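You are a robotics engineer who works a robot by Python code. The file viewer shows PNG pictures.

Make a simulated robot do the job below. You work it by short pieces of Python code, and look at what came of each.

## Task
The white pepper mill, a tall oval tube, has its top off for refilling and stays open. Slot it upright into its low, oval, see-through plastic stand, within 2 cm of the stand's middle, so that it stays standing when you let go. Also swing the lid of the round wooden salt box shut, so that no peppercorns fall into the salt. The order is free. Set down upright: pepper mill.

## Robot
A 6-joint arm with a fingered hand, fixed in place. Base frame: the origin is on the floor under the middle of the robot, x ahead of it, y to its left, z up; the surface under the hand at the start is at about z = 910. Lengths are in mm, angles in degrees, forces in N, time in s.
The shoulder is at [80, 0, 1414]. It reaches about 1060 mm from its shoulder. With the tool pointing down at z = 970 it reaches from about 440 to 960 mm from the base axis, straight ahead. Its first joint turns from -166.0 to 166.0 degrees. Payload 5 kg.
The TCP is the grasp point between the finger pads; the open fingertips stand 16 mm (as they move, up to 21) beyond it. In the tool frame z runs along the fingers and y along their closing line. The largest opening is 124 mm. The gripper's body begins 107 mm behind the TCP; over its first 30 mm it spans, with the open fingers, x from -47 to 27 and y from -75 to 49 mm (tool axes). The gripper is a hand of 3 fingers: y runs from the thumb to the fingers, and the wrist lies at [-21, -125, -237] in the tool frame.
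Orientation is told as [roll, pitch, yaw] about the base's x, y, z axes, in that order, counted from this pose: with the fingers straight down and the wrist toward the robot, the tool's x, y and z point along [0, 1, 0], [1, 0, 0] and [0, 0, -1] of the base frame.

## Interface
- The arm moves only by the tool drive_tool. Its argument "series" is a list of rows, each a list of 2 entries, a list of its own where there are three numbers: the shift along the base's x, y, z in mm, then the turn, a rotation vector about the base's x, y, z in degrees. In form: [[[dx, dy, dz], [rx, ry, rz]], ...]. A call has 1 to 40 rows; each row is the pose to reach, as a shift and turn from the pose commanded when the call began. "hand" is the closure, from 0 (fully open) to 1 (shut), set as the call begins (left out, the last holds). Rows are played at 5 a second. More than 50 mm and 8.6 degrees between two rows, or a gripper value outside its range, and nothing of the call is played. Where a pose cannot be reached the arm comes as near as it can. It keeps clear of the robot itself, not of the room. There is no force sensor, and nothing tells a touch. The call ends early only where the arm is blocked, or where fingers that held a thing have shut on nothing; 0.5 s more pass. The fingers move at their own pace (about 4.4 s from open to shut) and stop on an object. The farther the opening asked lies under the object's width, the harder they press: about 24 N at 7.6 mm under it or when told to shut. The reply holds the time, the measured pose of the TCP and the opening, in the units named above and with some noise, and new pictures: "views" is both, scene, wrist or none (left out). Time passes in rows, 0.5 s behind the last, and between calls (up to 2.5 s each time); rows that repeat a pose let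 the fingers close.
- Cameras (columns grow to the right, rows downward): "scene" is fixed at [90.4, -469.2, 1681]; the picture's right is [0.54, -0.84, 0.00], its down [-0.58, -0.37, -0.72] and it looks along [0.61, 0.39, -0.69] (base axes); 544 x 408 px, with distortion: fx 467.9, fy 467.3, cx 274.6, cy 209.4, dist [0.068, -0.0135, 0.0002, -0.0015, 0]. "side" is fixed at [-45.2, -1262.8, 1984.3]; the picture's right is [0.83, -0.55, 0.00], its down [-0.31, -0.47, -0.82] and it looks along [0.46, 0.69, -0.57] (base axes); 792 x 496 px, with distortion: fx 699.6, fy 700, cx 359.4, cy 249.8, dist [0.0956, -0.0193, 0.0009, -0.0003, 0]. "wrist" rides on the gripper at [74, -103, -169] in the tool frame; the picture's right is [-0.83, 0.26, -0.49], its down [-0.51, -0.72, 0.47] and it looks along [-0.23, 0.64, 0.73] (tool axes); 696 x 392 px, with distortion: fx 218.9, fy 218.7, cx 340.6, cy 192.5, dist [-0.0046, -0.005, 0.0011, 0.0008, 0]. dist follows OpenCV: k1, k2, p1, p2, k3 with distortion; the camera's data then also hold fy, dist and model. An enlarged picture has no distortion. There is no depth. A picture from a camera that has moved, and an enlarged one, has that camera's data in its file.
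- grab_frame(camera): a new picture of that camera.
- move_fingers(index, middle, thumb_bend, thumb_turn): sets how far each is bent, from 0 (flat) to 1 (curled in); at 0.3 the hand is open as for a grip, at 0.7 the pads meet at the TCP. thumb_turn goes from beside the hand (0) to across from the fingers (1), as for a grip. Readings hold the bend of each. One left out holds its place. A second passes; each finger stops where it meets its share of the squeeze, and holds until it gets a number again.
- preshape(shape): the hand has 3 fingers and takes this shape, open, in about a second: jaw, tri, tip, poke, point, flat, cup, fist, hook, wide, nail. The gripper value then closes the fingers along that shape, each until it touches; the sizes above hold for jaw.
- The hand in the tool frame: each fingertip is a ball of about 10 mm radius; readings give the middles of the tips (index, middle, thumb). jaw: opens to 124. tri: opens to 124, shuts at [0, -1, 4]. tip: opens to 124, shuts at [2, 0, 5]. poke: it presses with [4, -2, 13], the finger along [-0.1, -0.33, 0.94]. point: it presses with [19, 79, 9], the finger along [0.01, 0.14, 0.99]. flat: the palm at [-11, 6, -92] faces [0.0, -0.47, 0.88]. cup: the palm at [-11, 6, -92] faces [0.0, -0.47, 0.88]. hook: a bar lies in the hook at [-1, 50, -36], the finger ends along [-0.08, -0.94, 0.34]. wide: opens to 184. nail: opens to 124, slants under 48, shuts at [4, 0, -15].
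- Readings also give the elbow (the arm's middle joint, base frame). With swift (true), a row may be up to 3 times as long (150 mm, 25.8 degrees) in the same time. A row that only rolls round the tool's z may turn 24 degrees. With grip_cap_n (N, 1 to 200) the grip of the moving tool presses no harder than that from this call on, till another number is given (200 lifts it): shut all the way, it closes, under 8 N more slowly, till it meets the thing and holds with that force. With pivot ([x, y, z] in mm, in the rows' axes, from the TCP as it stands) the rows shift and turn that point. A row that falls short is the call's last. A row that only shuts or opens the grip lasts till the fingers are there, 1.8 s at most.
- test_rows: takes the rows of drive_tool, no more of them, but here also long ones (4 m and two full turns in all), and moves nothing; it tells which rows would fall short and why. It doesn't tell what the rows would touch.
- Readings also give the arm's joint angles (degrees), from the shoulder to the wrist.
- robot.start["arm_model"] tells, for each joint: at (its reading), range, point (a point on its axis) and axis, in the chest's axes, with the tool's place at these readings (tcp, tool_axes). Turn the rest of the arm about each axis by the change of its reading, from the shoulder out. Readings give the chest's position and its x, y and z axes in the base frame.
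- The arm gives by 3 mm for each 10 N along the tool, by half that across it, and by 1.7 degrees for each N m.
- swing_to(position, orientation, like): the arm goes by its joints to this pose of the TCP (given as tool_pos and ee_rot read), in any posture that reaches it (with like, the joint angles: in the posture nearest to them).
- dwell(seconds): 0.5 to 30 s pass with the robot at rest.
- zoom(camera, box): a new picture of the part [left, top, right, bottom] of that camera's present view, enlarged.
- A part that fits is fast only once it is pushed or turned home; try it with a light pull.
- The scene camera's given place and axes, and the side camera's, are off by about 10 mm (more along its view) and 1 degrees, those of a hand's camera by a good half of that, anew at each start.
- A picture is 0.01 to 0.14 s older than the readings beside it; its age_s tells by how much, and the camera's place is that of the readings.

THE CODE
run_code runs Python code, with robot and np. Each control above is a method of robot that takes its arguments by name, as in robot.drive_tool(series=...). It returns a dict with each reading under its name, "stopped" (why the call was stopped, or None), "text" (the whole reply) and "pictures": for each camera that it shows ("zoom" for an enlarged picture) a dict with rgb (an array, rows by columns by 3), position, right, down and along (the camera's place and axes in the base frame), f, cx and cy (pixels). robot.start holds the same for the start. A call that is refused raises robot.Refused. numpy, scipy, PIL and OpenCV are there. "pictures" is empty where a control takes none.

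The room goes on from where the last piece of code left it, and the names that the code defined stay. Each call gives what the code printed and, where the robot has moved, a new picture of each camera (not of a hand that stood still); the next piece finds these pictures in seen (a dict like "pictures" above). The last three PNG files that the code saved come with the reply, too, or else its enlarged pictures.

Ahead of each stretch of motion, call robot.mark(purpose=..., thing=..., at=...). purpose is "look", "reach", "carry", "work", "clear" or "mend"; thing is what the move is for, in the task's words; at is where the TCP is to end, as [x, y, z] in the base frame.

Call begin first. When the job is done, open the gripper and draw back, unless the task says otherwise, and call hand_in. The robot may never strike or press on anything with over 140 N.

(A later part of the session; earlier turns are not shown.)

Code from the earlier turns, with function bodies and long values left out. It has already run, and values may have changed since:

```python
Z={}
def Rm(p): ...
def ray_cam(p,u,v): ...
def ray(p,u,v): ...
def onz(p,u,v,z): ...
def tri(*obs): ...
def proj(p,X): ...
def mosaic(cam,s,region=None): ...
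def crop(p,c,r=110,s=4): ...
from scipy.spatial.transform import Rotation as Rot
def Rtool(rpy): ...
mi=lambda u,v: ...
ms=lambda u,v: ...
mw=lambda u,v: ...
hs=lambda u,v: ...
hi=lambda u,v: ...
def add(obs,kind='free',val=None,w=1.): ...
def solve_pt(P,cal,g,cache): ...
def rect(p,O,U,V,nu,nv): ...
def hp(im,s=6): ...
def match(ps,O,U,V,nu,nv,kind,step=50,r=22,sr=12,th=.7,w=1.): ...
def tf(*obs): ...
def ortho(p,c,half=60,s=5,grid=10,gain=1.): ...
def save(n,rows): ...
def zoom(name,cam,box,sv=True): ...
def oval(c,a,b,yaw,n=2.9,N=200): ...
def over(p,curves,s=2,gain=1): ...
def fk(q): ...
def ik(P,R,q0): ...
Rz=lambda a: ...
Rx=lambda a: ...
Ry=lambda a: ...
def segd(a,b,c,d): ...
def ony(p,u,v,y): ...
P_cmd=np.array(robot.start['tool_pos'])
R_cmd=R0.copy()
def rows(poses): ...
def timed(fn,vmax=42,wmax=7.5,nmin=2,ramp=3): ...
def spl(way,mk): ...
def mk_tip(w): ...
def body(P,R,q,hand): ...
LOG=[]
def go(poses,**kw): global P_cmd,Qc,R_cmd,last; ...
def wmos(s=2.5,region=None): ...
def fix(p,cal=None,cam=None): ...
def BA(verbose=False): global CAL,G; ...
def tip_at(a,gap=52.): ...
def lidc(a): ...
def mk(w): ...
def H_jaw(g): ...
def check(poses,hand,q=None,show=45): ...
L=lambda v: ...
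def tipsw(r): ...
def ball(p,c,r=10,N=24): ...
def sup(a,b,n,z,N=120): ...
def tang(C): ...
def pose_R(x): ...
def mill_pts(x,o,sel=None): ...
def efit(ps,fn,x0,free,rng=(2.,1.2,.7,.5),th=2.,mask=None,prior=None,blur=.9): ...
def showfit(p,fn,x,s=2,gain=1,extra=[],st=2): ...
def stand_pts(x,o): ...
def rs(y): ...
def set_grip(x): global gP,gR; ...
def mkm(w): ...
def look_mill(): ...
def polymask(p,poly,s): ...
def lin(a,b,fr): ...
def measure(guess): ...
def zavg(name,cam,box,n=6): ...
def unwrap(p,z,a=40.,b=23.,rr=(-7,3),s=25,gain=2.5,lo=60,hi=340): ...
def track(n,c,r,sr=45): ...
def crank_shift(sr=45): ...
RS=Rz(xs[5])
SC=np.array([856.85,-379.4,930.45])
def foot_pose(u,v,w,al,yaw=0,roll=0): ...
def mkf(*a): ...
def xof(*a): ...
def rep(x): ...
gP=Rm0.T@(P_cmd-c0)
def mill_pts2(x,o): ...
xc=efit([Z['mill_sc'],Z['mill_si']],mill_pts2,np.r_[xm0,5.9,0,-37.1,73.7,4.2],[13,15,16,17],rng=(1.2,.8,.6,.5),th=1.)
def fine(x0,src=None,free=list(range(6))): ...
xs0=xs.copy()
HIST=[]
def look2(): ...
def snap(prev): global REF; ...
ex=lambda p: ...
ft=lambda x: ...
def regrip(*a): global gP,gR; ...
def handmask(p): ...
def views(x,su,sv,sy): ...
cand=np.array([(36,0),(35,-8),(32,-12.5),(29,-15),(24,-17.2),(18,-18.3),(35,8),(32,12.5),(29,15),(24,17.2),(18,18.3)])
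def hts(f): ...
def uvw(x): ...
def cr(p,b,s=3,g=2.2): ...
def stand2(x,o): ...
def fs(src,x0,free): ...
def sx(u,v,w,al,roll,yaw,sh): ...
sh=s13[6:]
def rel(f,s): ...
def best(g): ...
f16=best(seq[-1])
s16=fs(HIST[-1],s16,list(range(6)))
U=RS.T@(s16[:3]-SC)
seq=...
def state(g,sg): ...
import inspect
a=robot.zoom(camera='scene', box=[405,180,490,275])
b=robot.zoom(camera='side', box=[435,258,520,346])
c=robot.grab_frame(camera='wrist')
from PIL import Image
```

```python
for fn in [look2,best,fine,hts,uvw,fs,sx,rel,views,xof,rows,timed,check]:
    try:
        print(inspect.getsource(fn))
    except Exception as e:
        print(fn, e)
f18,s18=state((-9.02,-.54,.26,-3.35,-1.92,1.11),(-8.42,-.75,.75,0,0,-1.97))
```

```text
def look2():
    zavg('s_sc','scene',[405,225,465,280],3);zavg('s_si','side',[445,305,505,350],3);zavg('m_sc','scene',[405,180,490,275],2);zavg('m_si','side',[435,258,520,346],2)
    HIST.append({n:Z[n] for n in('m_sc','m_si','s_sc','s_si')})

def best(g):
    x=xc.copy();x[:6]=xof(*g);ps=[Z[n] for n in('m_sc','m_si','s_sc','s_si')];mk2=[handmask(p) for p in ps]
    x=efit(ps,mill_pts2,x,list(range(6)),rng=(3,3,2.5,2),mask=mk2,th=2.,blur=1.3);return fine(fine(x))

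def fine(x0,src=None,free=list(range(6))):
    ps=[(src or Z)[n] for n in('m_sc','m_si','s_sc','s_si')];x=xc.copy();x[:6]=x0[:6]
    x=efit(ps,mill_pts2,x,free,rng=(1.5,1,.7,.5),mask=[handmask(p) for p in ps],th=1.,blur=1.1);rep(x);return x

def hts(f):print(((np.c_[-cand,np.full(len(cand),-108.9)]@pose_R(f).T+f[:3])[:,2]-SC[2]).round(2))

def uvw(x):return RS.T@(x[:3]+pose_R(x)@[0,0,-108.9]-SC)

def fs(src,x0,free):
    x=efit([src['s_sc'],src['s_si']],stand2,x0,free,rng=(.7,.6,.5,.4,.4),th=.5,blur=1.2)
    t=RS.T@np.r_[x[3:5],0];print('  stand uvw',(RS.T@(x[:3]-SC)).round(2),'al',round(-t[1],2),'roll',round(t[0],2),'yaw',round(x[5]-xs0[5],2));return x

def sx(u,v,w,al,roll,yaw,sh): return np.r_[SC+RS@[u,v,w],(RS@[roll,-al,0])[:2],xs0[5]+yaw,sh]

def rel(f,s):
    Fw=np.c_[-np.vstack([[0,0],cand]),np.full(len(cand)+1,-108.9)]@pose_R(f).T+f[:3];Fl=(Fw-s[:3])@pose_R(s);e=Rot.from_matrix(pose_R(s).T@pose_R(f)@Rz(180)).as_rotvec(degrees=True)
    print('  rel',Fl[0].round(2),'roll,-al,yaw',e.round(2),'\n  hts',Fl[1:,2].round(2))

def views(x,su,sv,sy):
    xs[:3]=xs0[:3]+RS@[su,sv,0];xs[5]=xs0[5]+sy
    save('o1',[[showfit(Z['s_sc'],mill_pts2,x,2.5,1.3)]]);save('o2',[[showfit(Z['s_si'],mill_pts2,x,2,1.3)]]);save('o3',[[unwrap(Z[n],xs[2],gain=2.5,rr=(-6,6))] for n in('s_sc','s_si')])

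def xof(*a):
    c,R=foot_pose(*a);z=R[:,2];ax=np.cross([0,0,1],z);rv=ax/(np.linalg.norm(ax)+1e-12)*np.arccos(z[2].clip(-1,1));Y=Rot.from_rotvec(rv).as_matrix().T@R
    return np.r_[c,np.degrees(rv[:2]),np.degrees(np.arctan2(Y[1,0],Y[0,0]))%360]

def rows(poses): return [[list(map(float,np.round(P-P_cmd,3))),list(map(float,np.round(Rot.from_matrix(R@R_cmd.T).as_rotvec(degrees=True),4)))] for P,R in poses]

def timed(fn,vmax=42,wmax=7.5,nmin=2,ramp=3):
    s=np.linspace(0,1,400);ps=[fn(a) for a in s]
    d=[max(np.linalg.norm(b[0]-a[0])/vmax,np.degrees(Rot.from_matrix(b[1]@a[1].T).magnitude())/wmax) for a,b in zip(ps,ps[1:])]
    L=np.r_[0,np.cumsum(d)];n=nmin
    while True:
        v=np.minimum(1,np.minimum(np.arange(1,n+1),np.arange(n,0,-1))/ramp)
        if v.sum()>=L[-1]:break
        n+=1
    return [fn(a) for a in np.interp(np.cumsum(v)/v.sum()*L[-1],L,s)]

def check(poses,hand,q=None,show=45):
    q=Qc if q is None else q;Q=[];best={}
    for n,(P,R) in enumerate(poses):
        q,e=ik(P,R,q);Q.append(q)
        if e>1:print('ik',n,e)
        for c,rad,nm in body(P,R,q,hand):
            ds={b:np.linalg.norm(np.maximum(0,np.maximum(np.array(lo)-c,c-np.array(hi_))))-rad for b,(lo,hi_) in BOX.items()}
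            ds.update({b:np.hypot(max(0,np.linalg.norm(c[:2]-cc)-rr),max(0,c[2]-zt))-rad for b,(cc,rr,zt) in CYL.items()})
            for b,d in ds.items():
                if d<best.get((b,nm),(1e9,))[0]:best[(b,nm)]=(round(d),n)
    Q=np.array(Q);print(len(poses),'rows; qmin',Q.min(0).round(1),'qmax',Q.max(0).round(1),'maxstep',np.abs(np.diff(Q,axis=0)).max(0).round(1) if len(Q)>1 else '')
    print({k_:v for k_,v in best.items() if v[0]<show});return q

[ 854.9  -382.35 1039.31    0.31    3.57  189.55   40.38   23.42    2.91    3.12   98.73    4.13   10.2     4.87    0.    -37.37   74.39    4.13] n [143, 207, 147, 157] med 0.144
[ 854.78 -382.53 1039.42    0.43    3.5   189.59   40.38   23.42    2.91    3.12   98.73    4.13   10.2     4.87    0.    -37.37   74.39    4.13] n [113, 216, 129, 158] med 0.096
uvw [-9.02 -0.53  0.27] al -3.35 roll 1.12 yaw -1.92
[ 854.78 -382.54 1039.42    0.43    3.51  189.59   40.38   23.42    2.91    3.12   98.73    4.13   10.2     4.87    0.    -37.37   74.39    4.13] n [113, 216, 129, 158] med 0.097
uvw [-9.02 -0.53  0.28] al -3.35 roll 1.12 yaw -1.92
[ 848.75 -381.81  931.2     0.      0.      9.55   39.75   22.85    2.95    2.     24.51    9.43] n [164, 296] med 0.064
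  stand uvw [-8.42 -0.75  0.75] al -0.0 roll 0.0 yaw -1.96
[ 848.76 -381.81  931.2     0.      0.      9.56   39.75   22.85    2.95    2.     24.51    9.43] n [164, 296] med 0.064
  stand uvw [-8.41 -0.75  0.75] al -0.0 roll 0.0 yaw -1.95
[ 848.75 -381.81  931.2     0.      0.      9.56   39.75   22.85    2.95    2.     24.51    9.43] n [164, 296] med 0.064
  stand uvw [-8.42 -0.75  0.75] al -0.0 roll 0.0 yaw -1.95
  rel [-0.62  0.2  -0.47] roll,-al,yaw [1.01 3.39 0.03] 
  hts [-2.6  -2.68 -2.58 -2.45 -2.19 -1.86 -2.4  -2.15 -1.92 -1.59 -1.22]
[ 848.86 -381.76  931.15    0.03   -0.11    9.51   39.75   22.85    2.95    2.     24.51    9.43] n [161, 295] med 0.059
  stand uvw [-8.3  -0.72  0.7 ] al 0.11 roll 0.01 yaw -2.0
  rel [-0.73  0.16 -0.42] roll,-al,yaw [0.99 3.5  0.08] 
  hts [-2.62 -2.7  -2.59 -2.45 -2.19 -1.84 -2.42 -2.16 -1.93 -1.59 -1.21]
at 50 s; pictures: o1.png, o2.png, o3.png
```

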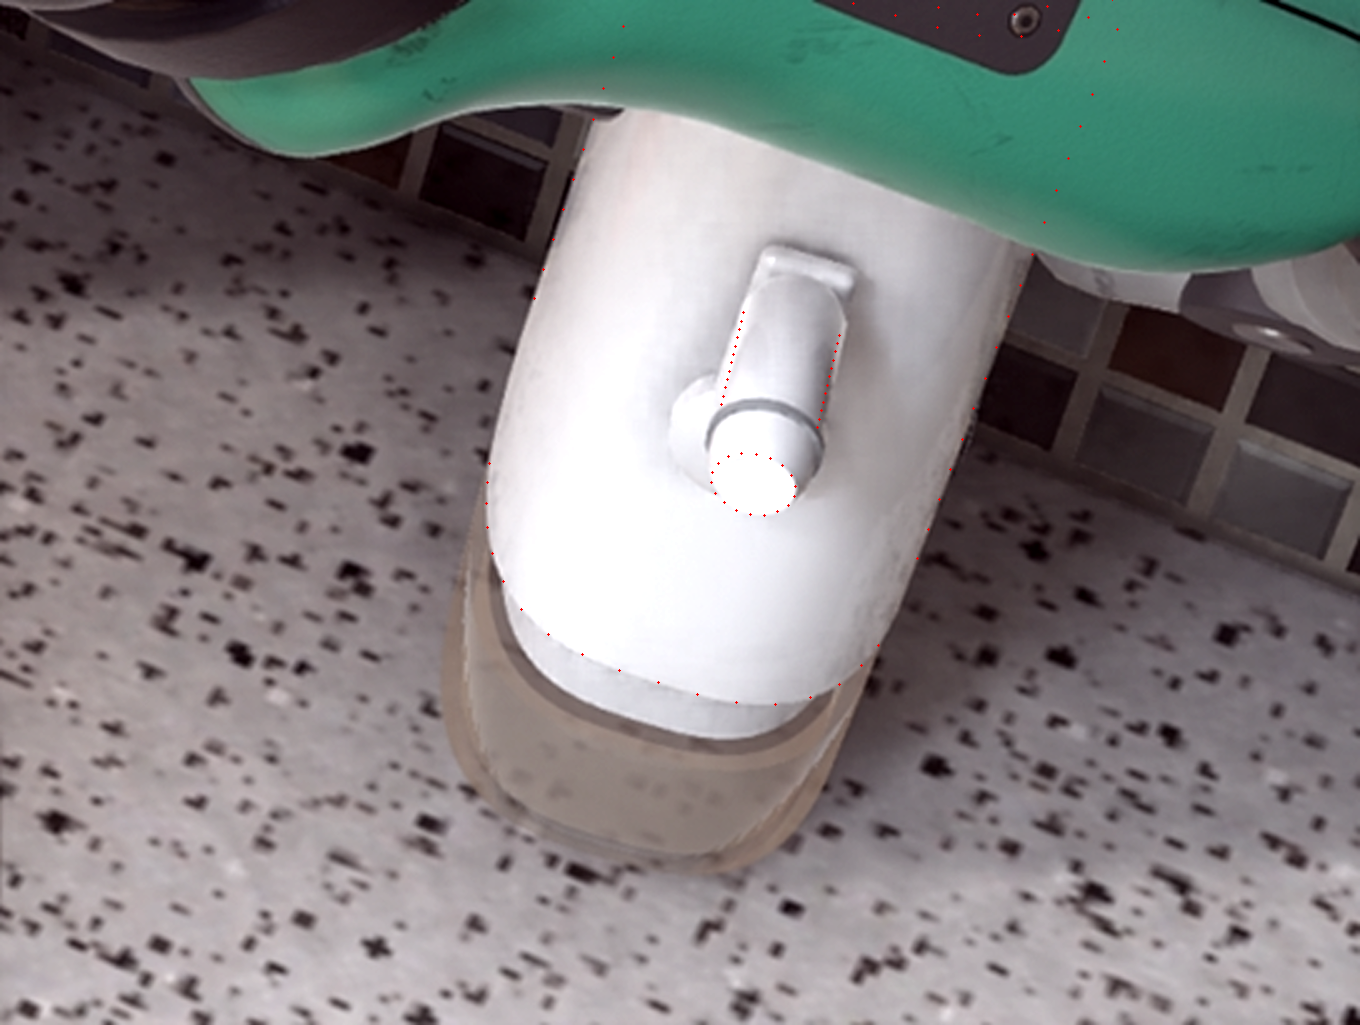

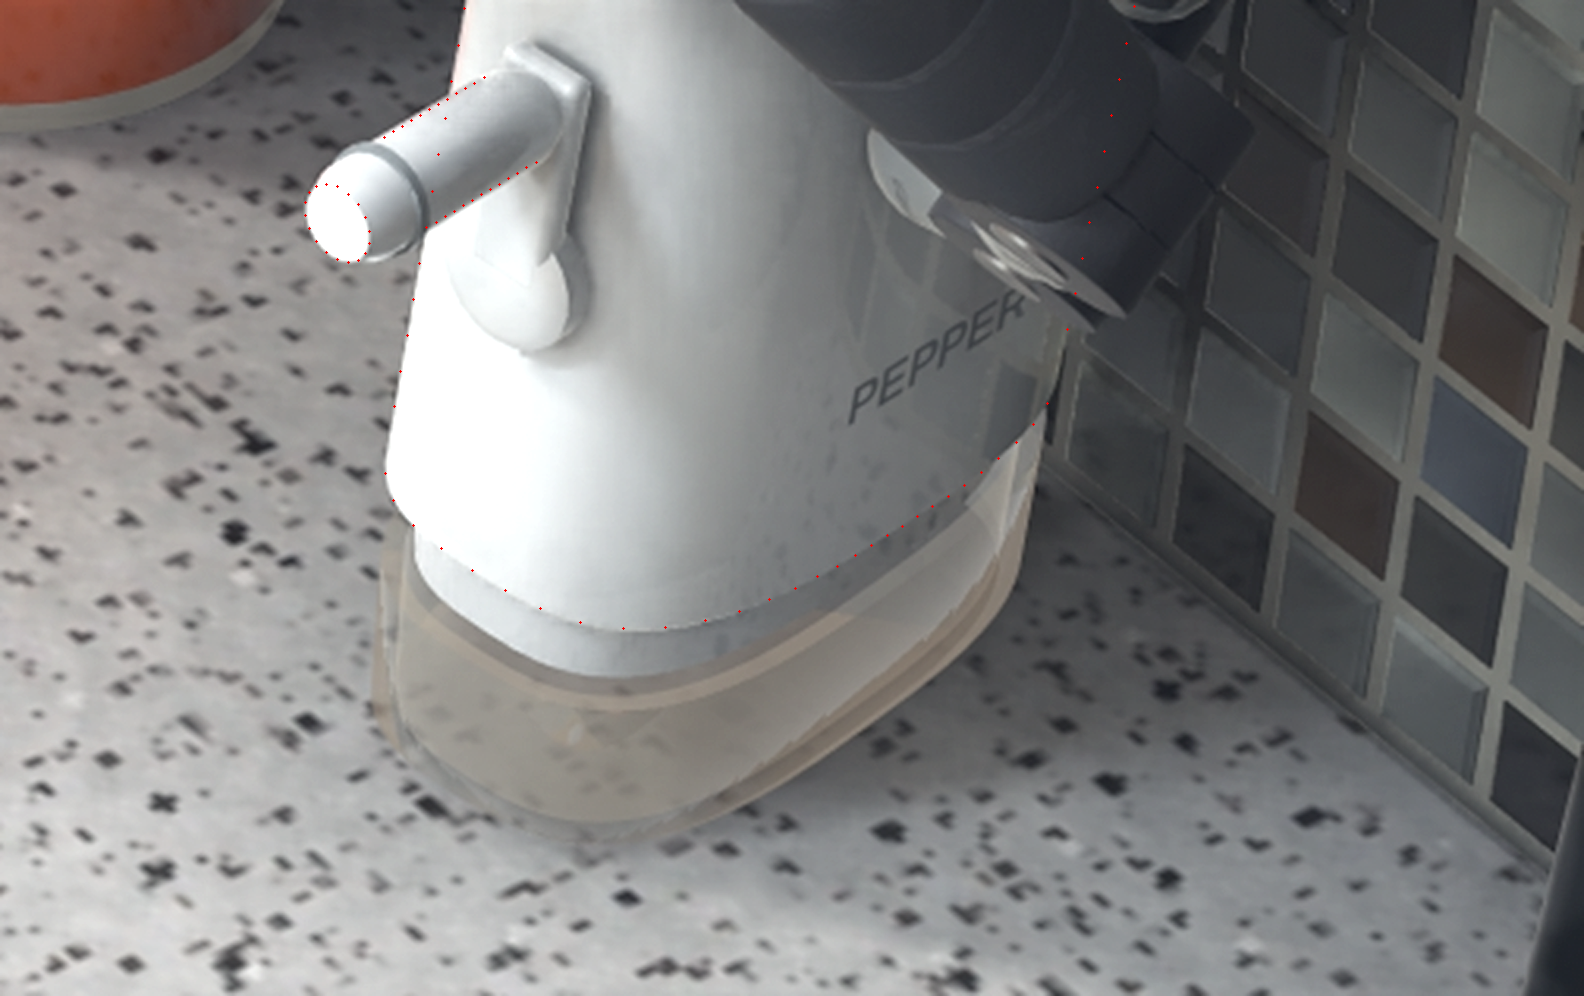

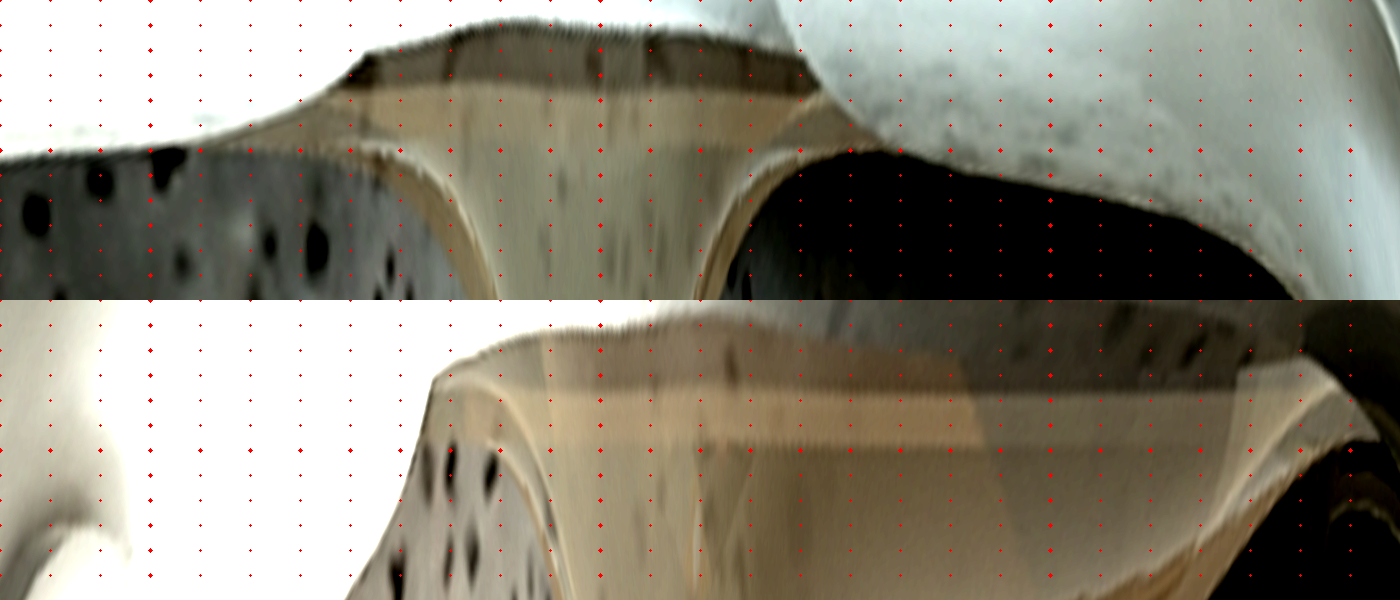

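```python
for i,l in enumerate(LOG):
    print(i,l['clock'],l['tool_pos'],l['ee_rot'],l['finger_gap'],l['joint angles'],l['stopped'])
print(len(HIST))
print(cand)
print(P_cmd,Rot.from_matrix(R_cmd).as_rotvec(),gP)
for n in range(1,19):
    if f'f{n}' in globals():
        x=globals()[f'f{n}']
        try:
            print(n,end=' ');rep(x)
            if f's{n}' in globals():
                s=globals()[f's{n}'];print('   stand',(RS.T@(s[:3]-SC)).round(2),s[3:5].round(2),round(s[5]-xs0[5],2));rel(x,s)
        except Exception as e:print(e)
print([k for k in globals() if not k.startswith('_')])
```

```text
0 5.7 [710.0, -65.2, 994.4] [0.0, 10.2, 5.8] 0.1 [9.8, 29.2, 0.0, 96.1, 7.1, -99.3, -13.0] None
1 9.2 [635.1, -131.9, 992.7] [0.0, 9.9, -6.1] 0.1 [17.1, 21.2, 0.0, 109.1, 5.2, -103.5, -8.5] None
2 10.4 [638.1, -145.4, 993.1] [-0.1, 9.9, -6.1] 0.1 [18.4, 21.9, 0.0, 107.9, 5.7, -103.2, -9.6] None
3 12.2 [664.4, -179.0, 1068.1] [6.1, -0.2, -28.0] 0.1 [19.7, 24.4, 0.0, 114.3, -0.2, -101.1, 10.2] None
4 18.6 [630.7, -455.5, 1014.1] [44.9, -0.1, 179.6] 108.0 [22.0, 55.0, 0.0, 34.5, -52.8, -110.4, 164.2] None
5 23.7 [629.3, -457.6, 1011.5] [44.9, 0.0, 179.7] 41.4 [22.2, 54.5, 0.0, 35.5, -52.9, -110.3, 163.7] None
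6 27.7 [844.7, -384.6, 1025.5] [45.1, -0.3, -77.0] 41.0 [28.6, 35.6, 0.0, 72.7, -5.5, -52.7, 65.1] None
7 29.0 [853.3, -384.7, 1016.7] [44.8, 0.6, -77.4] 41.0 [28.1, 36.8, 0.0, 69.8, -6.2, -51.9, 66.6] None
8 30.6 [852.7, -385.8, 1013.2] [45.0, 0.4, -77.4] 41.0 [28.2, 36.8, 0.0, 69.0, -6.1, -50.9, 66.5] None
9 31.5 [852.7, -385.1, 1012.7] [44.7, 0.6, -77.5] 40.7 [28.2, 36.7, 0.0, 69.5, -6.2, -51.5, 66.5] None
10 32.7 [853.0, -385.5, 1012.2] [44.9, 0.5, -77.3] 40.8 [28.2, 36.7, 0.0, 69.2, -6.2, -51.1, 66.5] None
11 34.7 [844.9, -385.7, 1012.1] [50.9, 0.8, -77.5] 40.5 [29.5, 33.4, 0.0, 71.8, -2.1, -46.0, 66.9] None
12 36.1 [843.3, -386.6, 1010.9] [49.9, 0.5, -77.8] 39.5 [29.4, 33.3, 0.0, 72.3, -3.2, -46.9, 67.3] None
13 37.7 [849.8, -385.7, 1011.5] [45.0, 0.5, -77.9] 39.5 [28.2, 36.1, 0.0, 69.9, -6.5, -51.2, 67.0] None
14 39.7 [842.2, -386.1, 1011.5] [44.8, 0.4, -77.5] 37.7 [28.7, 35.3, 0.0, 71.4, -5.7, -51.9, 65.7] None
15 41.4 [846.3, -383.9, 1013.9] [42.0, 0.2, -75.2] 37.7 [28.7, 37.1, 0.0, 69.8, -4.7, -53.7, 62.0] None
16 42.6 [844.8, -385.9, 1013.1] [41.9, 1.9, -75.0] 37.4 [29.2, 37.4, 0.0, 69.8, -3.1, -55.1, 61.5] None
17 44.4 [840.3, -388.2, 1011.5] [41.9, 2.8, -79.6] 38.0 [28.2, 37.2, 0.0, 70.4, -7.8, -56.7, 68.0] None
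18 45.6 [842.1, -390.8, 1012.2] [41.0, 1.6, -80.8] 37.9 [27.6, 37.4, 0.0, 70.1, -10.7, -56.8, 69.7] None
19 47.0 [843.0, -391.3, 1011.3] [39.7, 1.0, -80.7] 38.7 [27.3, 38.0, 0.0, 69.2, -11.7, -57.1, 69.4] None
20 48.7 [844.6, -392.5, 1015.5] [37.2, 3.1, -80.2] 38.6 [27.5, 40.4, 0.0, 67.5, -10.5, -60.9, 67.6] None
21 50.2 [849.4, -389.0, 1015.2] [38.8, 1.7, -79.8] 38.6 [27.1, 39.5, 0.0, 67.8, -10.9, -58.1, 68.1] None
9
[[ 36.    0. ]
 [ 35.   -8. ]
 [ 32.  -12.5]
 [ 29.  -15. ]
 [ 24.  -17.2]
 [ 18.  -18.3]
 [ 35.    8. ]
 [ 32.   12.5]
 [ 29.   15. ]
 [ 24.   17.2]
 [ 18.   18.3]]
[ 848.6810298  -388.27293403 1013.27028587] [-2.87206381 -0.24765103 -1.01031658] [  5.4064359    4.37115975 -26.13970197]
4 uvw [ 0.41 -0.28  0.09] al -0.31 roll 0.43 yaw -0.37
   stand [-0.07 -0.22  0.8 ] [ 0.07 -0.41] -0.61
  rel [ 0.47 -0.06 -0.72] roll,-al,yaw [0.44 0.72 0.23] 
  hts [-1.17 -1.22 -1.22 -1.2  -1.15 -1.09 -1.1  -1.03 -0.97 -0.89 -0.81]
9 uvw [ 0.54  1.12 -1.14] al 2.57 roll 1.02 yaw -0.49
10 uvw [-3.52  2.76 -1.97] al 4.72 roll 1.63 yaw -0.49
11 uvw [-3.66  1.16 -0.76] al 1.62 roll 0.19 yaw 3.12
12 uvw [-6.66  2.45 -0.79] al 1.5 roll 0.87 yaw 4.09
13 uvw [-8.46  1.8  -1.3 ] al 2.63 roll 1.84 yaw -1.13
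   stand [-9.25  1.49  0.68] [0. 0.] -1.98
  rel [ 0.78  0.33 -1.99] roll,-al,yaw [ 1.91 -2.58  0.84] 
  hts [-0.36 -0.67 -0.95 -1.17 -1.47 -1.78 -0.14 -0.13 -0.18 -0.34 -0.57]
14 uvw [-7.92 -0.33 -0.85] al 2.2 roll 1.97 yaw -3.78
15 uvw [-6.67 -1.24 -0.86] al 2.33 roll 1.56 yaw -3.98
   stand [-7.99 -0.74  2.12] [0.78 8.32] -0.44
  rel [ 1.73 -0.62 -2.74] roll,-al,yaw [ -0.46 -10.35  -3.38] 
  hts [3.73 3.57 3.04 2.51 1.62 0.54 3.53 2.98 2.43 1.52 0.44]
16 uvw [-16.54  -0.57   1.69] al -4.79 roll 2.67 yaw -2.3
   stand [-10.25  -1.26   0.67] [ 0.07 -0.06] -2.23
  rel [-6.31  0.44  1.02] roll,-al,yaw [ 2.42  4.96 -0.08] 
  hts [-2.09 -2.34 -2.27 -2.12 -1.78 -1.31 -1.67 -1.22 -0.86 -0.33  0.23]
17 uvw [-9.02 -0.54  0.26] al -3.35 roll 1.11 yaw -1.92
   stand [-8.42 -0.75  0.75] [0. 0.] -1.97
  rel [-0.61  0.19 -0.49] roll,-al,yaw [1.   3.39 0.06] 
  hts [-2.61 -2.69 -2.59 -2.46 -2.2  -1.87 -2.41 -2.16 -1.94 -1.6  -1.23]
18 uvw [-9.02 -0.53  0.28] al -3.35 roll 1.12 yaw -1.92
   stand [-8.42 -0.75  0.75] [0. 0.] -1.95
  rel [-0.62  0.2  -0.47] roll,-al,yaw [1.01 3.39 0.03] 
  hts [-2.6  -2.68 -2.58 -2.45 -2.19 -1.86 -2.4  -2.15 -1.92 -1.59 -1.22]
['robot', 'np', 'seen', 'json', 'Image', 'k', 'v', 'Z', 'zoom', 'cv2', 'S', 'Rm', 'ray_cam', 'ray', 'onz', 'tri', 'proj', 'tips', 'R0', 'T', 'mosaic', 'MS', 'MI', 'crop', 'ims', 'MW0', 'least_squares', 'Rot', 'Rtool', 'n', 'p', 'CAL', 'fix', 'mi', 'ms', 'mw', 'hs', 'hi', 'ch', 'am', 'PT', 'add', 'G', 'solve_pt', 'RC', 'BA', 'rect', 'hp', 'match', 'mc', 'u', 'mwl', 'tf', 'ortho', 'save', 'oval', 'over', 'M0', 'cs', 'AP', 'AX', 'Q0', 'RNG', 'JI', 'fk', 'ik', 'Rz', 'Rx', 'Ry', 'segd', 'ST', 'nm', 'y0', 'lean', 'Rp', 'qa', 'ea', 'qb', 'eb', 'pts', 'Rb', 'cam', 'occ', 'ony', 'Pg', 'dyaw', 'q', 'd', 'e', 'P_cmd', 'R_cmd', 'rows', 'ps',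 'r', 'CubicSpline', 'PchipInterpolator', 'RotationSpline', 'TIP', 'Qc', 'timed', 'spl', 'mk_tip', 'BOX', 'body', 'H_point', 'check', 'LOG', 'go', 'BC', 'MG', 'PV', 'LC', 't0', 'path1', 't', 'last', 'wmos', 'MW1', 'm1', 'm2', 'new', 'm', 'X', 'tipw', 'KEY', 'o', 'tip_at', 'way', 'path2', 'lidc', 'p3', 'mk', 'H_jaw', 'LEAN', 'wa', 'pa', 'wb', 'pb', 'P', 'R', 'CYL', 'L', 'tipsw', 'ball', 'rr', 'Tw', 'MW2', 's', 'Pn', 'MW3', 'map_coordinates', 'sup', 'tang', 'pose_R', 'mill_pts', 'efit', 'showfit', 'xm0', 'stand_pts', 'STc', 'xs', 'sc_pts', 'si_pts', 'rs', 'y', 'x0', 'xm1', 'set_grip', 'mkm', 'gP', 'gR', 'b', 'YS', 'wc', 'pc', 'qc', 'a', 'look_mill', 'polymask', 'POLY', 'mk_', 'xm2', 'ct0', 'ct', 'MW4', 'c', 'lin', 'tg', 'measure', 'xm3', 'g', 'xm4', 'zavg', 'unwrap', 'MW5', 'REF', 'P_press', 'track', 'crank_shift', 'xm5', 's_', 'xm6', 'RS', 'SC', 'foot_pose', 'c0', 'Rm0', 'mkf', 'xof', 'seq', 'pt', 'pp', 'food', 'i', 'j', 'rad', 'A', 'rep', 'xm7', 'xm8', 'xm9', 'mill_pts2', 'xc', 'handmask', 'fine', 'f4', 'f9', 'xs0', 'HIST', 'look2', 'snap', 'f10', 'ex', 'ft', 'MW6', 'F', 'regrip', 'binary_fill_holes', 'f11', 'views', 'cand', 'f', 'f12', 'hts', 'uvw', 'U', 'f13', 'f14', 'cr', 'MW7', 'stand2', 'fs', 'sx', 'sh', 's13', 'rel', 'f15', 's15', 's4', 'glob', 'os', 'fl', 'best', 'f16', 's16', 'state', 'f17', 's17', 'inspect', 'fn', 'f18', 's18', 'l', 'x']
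at 50 s; pictures: none, as the robot has not moved
```

```python
regrip(-9.02,-.53,.28,-3.35,-1.92,1.12)
def mkp(u,v,w,al,yaw,roll,th=0):
    P,R=mkf(u,v,w,al,yaw,roll)
    A=RS@Rz(yaw)
    return P,A@Ry(-th)@A.T@R
CM=[]
seq=[(-8.9,-.53,-.2,-2.8,-1.92,.75,0),(-8.8,-.53,-.9,-2.3,-1.92,.4,0),(-8.65,-.53,-2.1,-2.3,-1.92,.4,.6),(-8.5,-.53,-3.4,-2.3,-1.92,.4,1.3),(-8.35,-.53,-4.7,-2.3,-1.92,.4,2.0),(-8.2,-.53,-6.0,-2.3,-1.92,.4,2.7)]
ps=[mkp(*a) for a in seq]
check(ps,H_jaw(40))
print([p[0].round(1) for p in ps])
robot.mark(purpose='work',thing='pepper mill',at=L(ps[-1][0]))
go(ps);CM.append((P_cmd.copy(),R_cmd.copy(),last))
f19,s19=state((-8.9,-.54,-1,-2.3,-1.92,.5),(-8.3,-.75,.75,0,0,-1.97))
```

```text
6 rows; qmin [ 27.2  36.9   0.   68.4 -10.7 -57.2  68. ] qmax [ 27.6  38.7   0.   69.1  -9.5 -53.4  68.9] maxstep [0.1 0.5 0.  0.5 0.3 0.8 0.2]
{('bowl', 'upper'): (44, 2), ('bowl', 'elbow'): (9, 5), ('bowl', 'fore'): (17, 5), ('wall', 'idx'): (21, 0), ('wall', 'mid'): (40, 5), ('panel', 'mid'): (33, 0), ('wall', 'thumb'): (40, 0)}
[array([ 847.9, -387.9, 1012.8]), array([ 847.2, -387.5, 1012.1]), array([ 847.4, -387.4, 1010.9]), array([ 847.5, -387.4, 1009.6]), array([ 847.7, -387.4, 1008.3]), array([ 847.8, -387.3, 1007. ])]
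clock: 51.6
tool_pos: [848.8, -387.7, 1012.3]
ee_rot: [42.6, 0.6, -79.3]
finger_gap: 38.6
shape: jaw
bend: [0.59, 0.59, 0.57, 1.0]
fingertips: [[7.8, 27.3, 5.3], [-15.3, 26.9, 4.3], [-0.3, -33.2, 4.2]]
joint angles: [27.6, 37.2, 0.0, 69.3, -9.5, -53.8, 68.6]
elbow: [330.0, -132.0, 1109.9]
joints allow a turn about the tool's z of: [70.0, -100.0]
chest position: [0.7, -0.5, 1413.5]
chest axes: [[1.0, 0.0, 0.0002], [0.0, 1.0, -0.0001], [-0.0002, 0.0001, 1.0]]
stopped None err [ 1.  -0.4  5.3] [-0.24  0.    0.18]
[ 854.87 -380.84 1037.51   -0.66    3.02  189.39   40.38   23.42    2.91    3.12   98.73    4.13   10.2     4.87    0.    -37.37   74.39    4.13] n [146, 215, 136, 159] med 0.174
[ 854.68 -381.09 1037.71   -0.5     2.97  189.43   40.38   23.42    2.91    3.12   98.73    4.13   10.2     4.87    0.    -37.37   74.39    4.13] n [118, 223, 120, 155] med 0.098
uvw [-8.17 -1.03 -1.49] al -3.01 roll 0.1 yaw -2.08
[ 854.69 -381.09 1037.7    -0.5     2.97  189.43   40.38   23.42    2.91    3.12   98.73    4.13   10.2     4.87    0.    -37.37   74.39    4.13] n [119, 223, 120, 155] med 0.098
uvw [-8.17 -1.03 -1.5 ] al -3.01 roll 0.1 yaw -2.08
[ 850.36 -381.77  931.2     0.      0.      9.78   39.75   22.85    2.95    2.     24.51    9.43] n [143, 288] med 0.087
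  stand uvw [-6.84 -1.03  0.75] al -0.0 roll 0.0 yaw -1.73
[ 850.37 -381.77  931.2     0.      0.      9.79   39.75   22.85    2.95    2.     24.51    9.43] n [142, 288] med 0.068
  stand uvw [-6.82 -1.03  0.75] al -0.0 roll 0.0 yaw -1.72
[ 850.36 -381.77  931.2     0.      0.      9.77   39.75   22.85    2.95    2.     24.51    9.43] n [142, 288] med 0.068
  stand uvw [-6.83 -1.03  0.75] al -0.0 roll 0.0 yaw -1.74
  rel [-1.34 -0.05 -2.25] roll,-al,yaw [ 0.    3.01 -0.34] 
  hts [-4.14 -4.09 -3.93 -3.77 -3.51 -3.19 -4.09 -3.93 -3.77 -3.51 -3.2 ]
[ 850.46 -381.85  931.39    0.27   -0.86    9.12   39.75   22.85    2.95    2.     24.51    9.43] n [151, 280] med 0.053
  stand uvw [-6.75 -1.12  0.94] al 0.9 roll 0.1 yaw -2.39
  rel [-1.46  0.02 -2.42] roll,-al,yaw [-0.15  3.9   0.31] 
  hts [-4.87 -4.78 -4.57 -4.36 -4.01 -3.6  -4.82 -4.63 -4.43 -4.09 -3.69]
at 52 s; pictures: scene, wrist, side, o1.png, o2.png, o3.png
```

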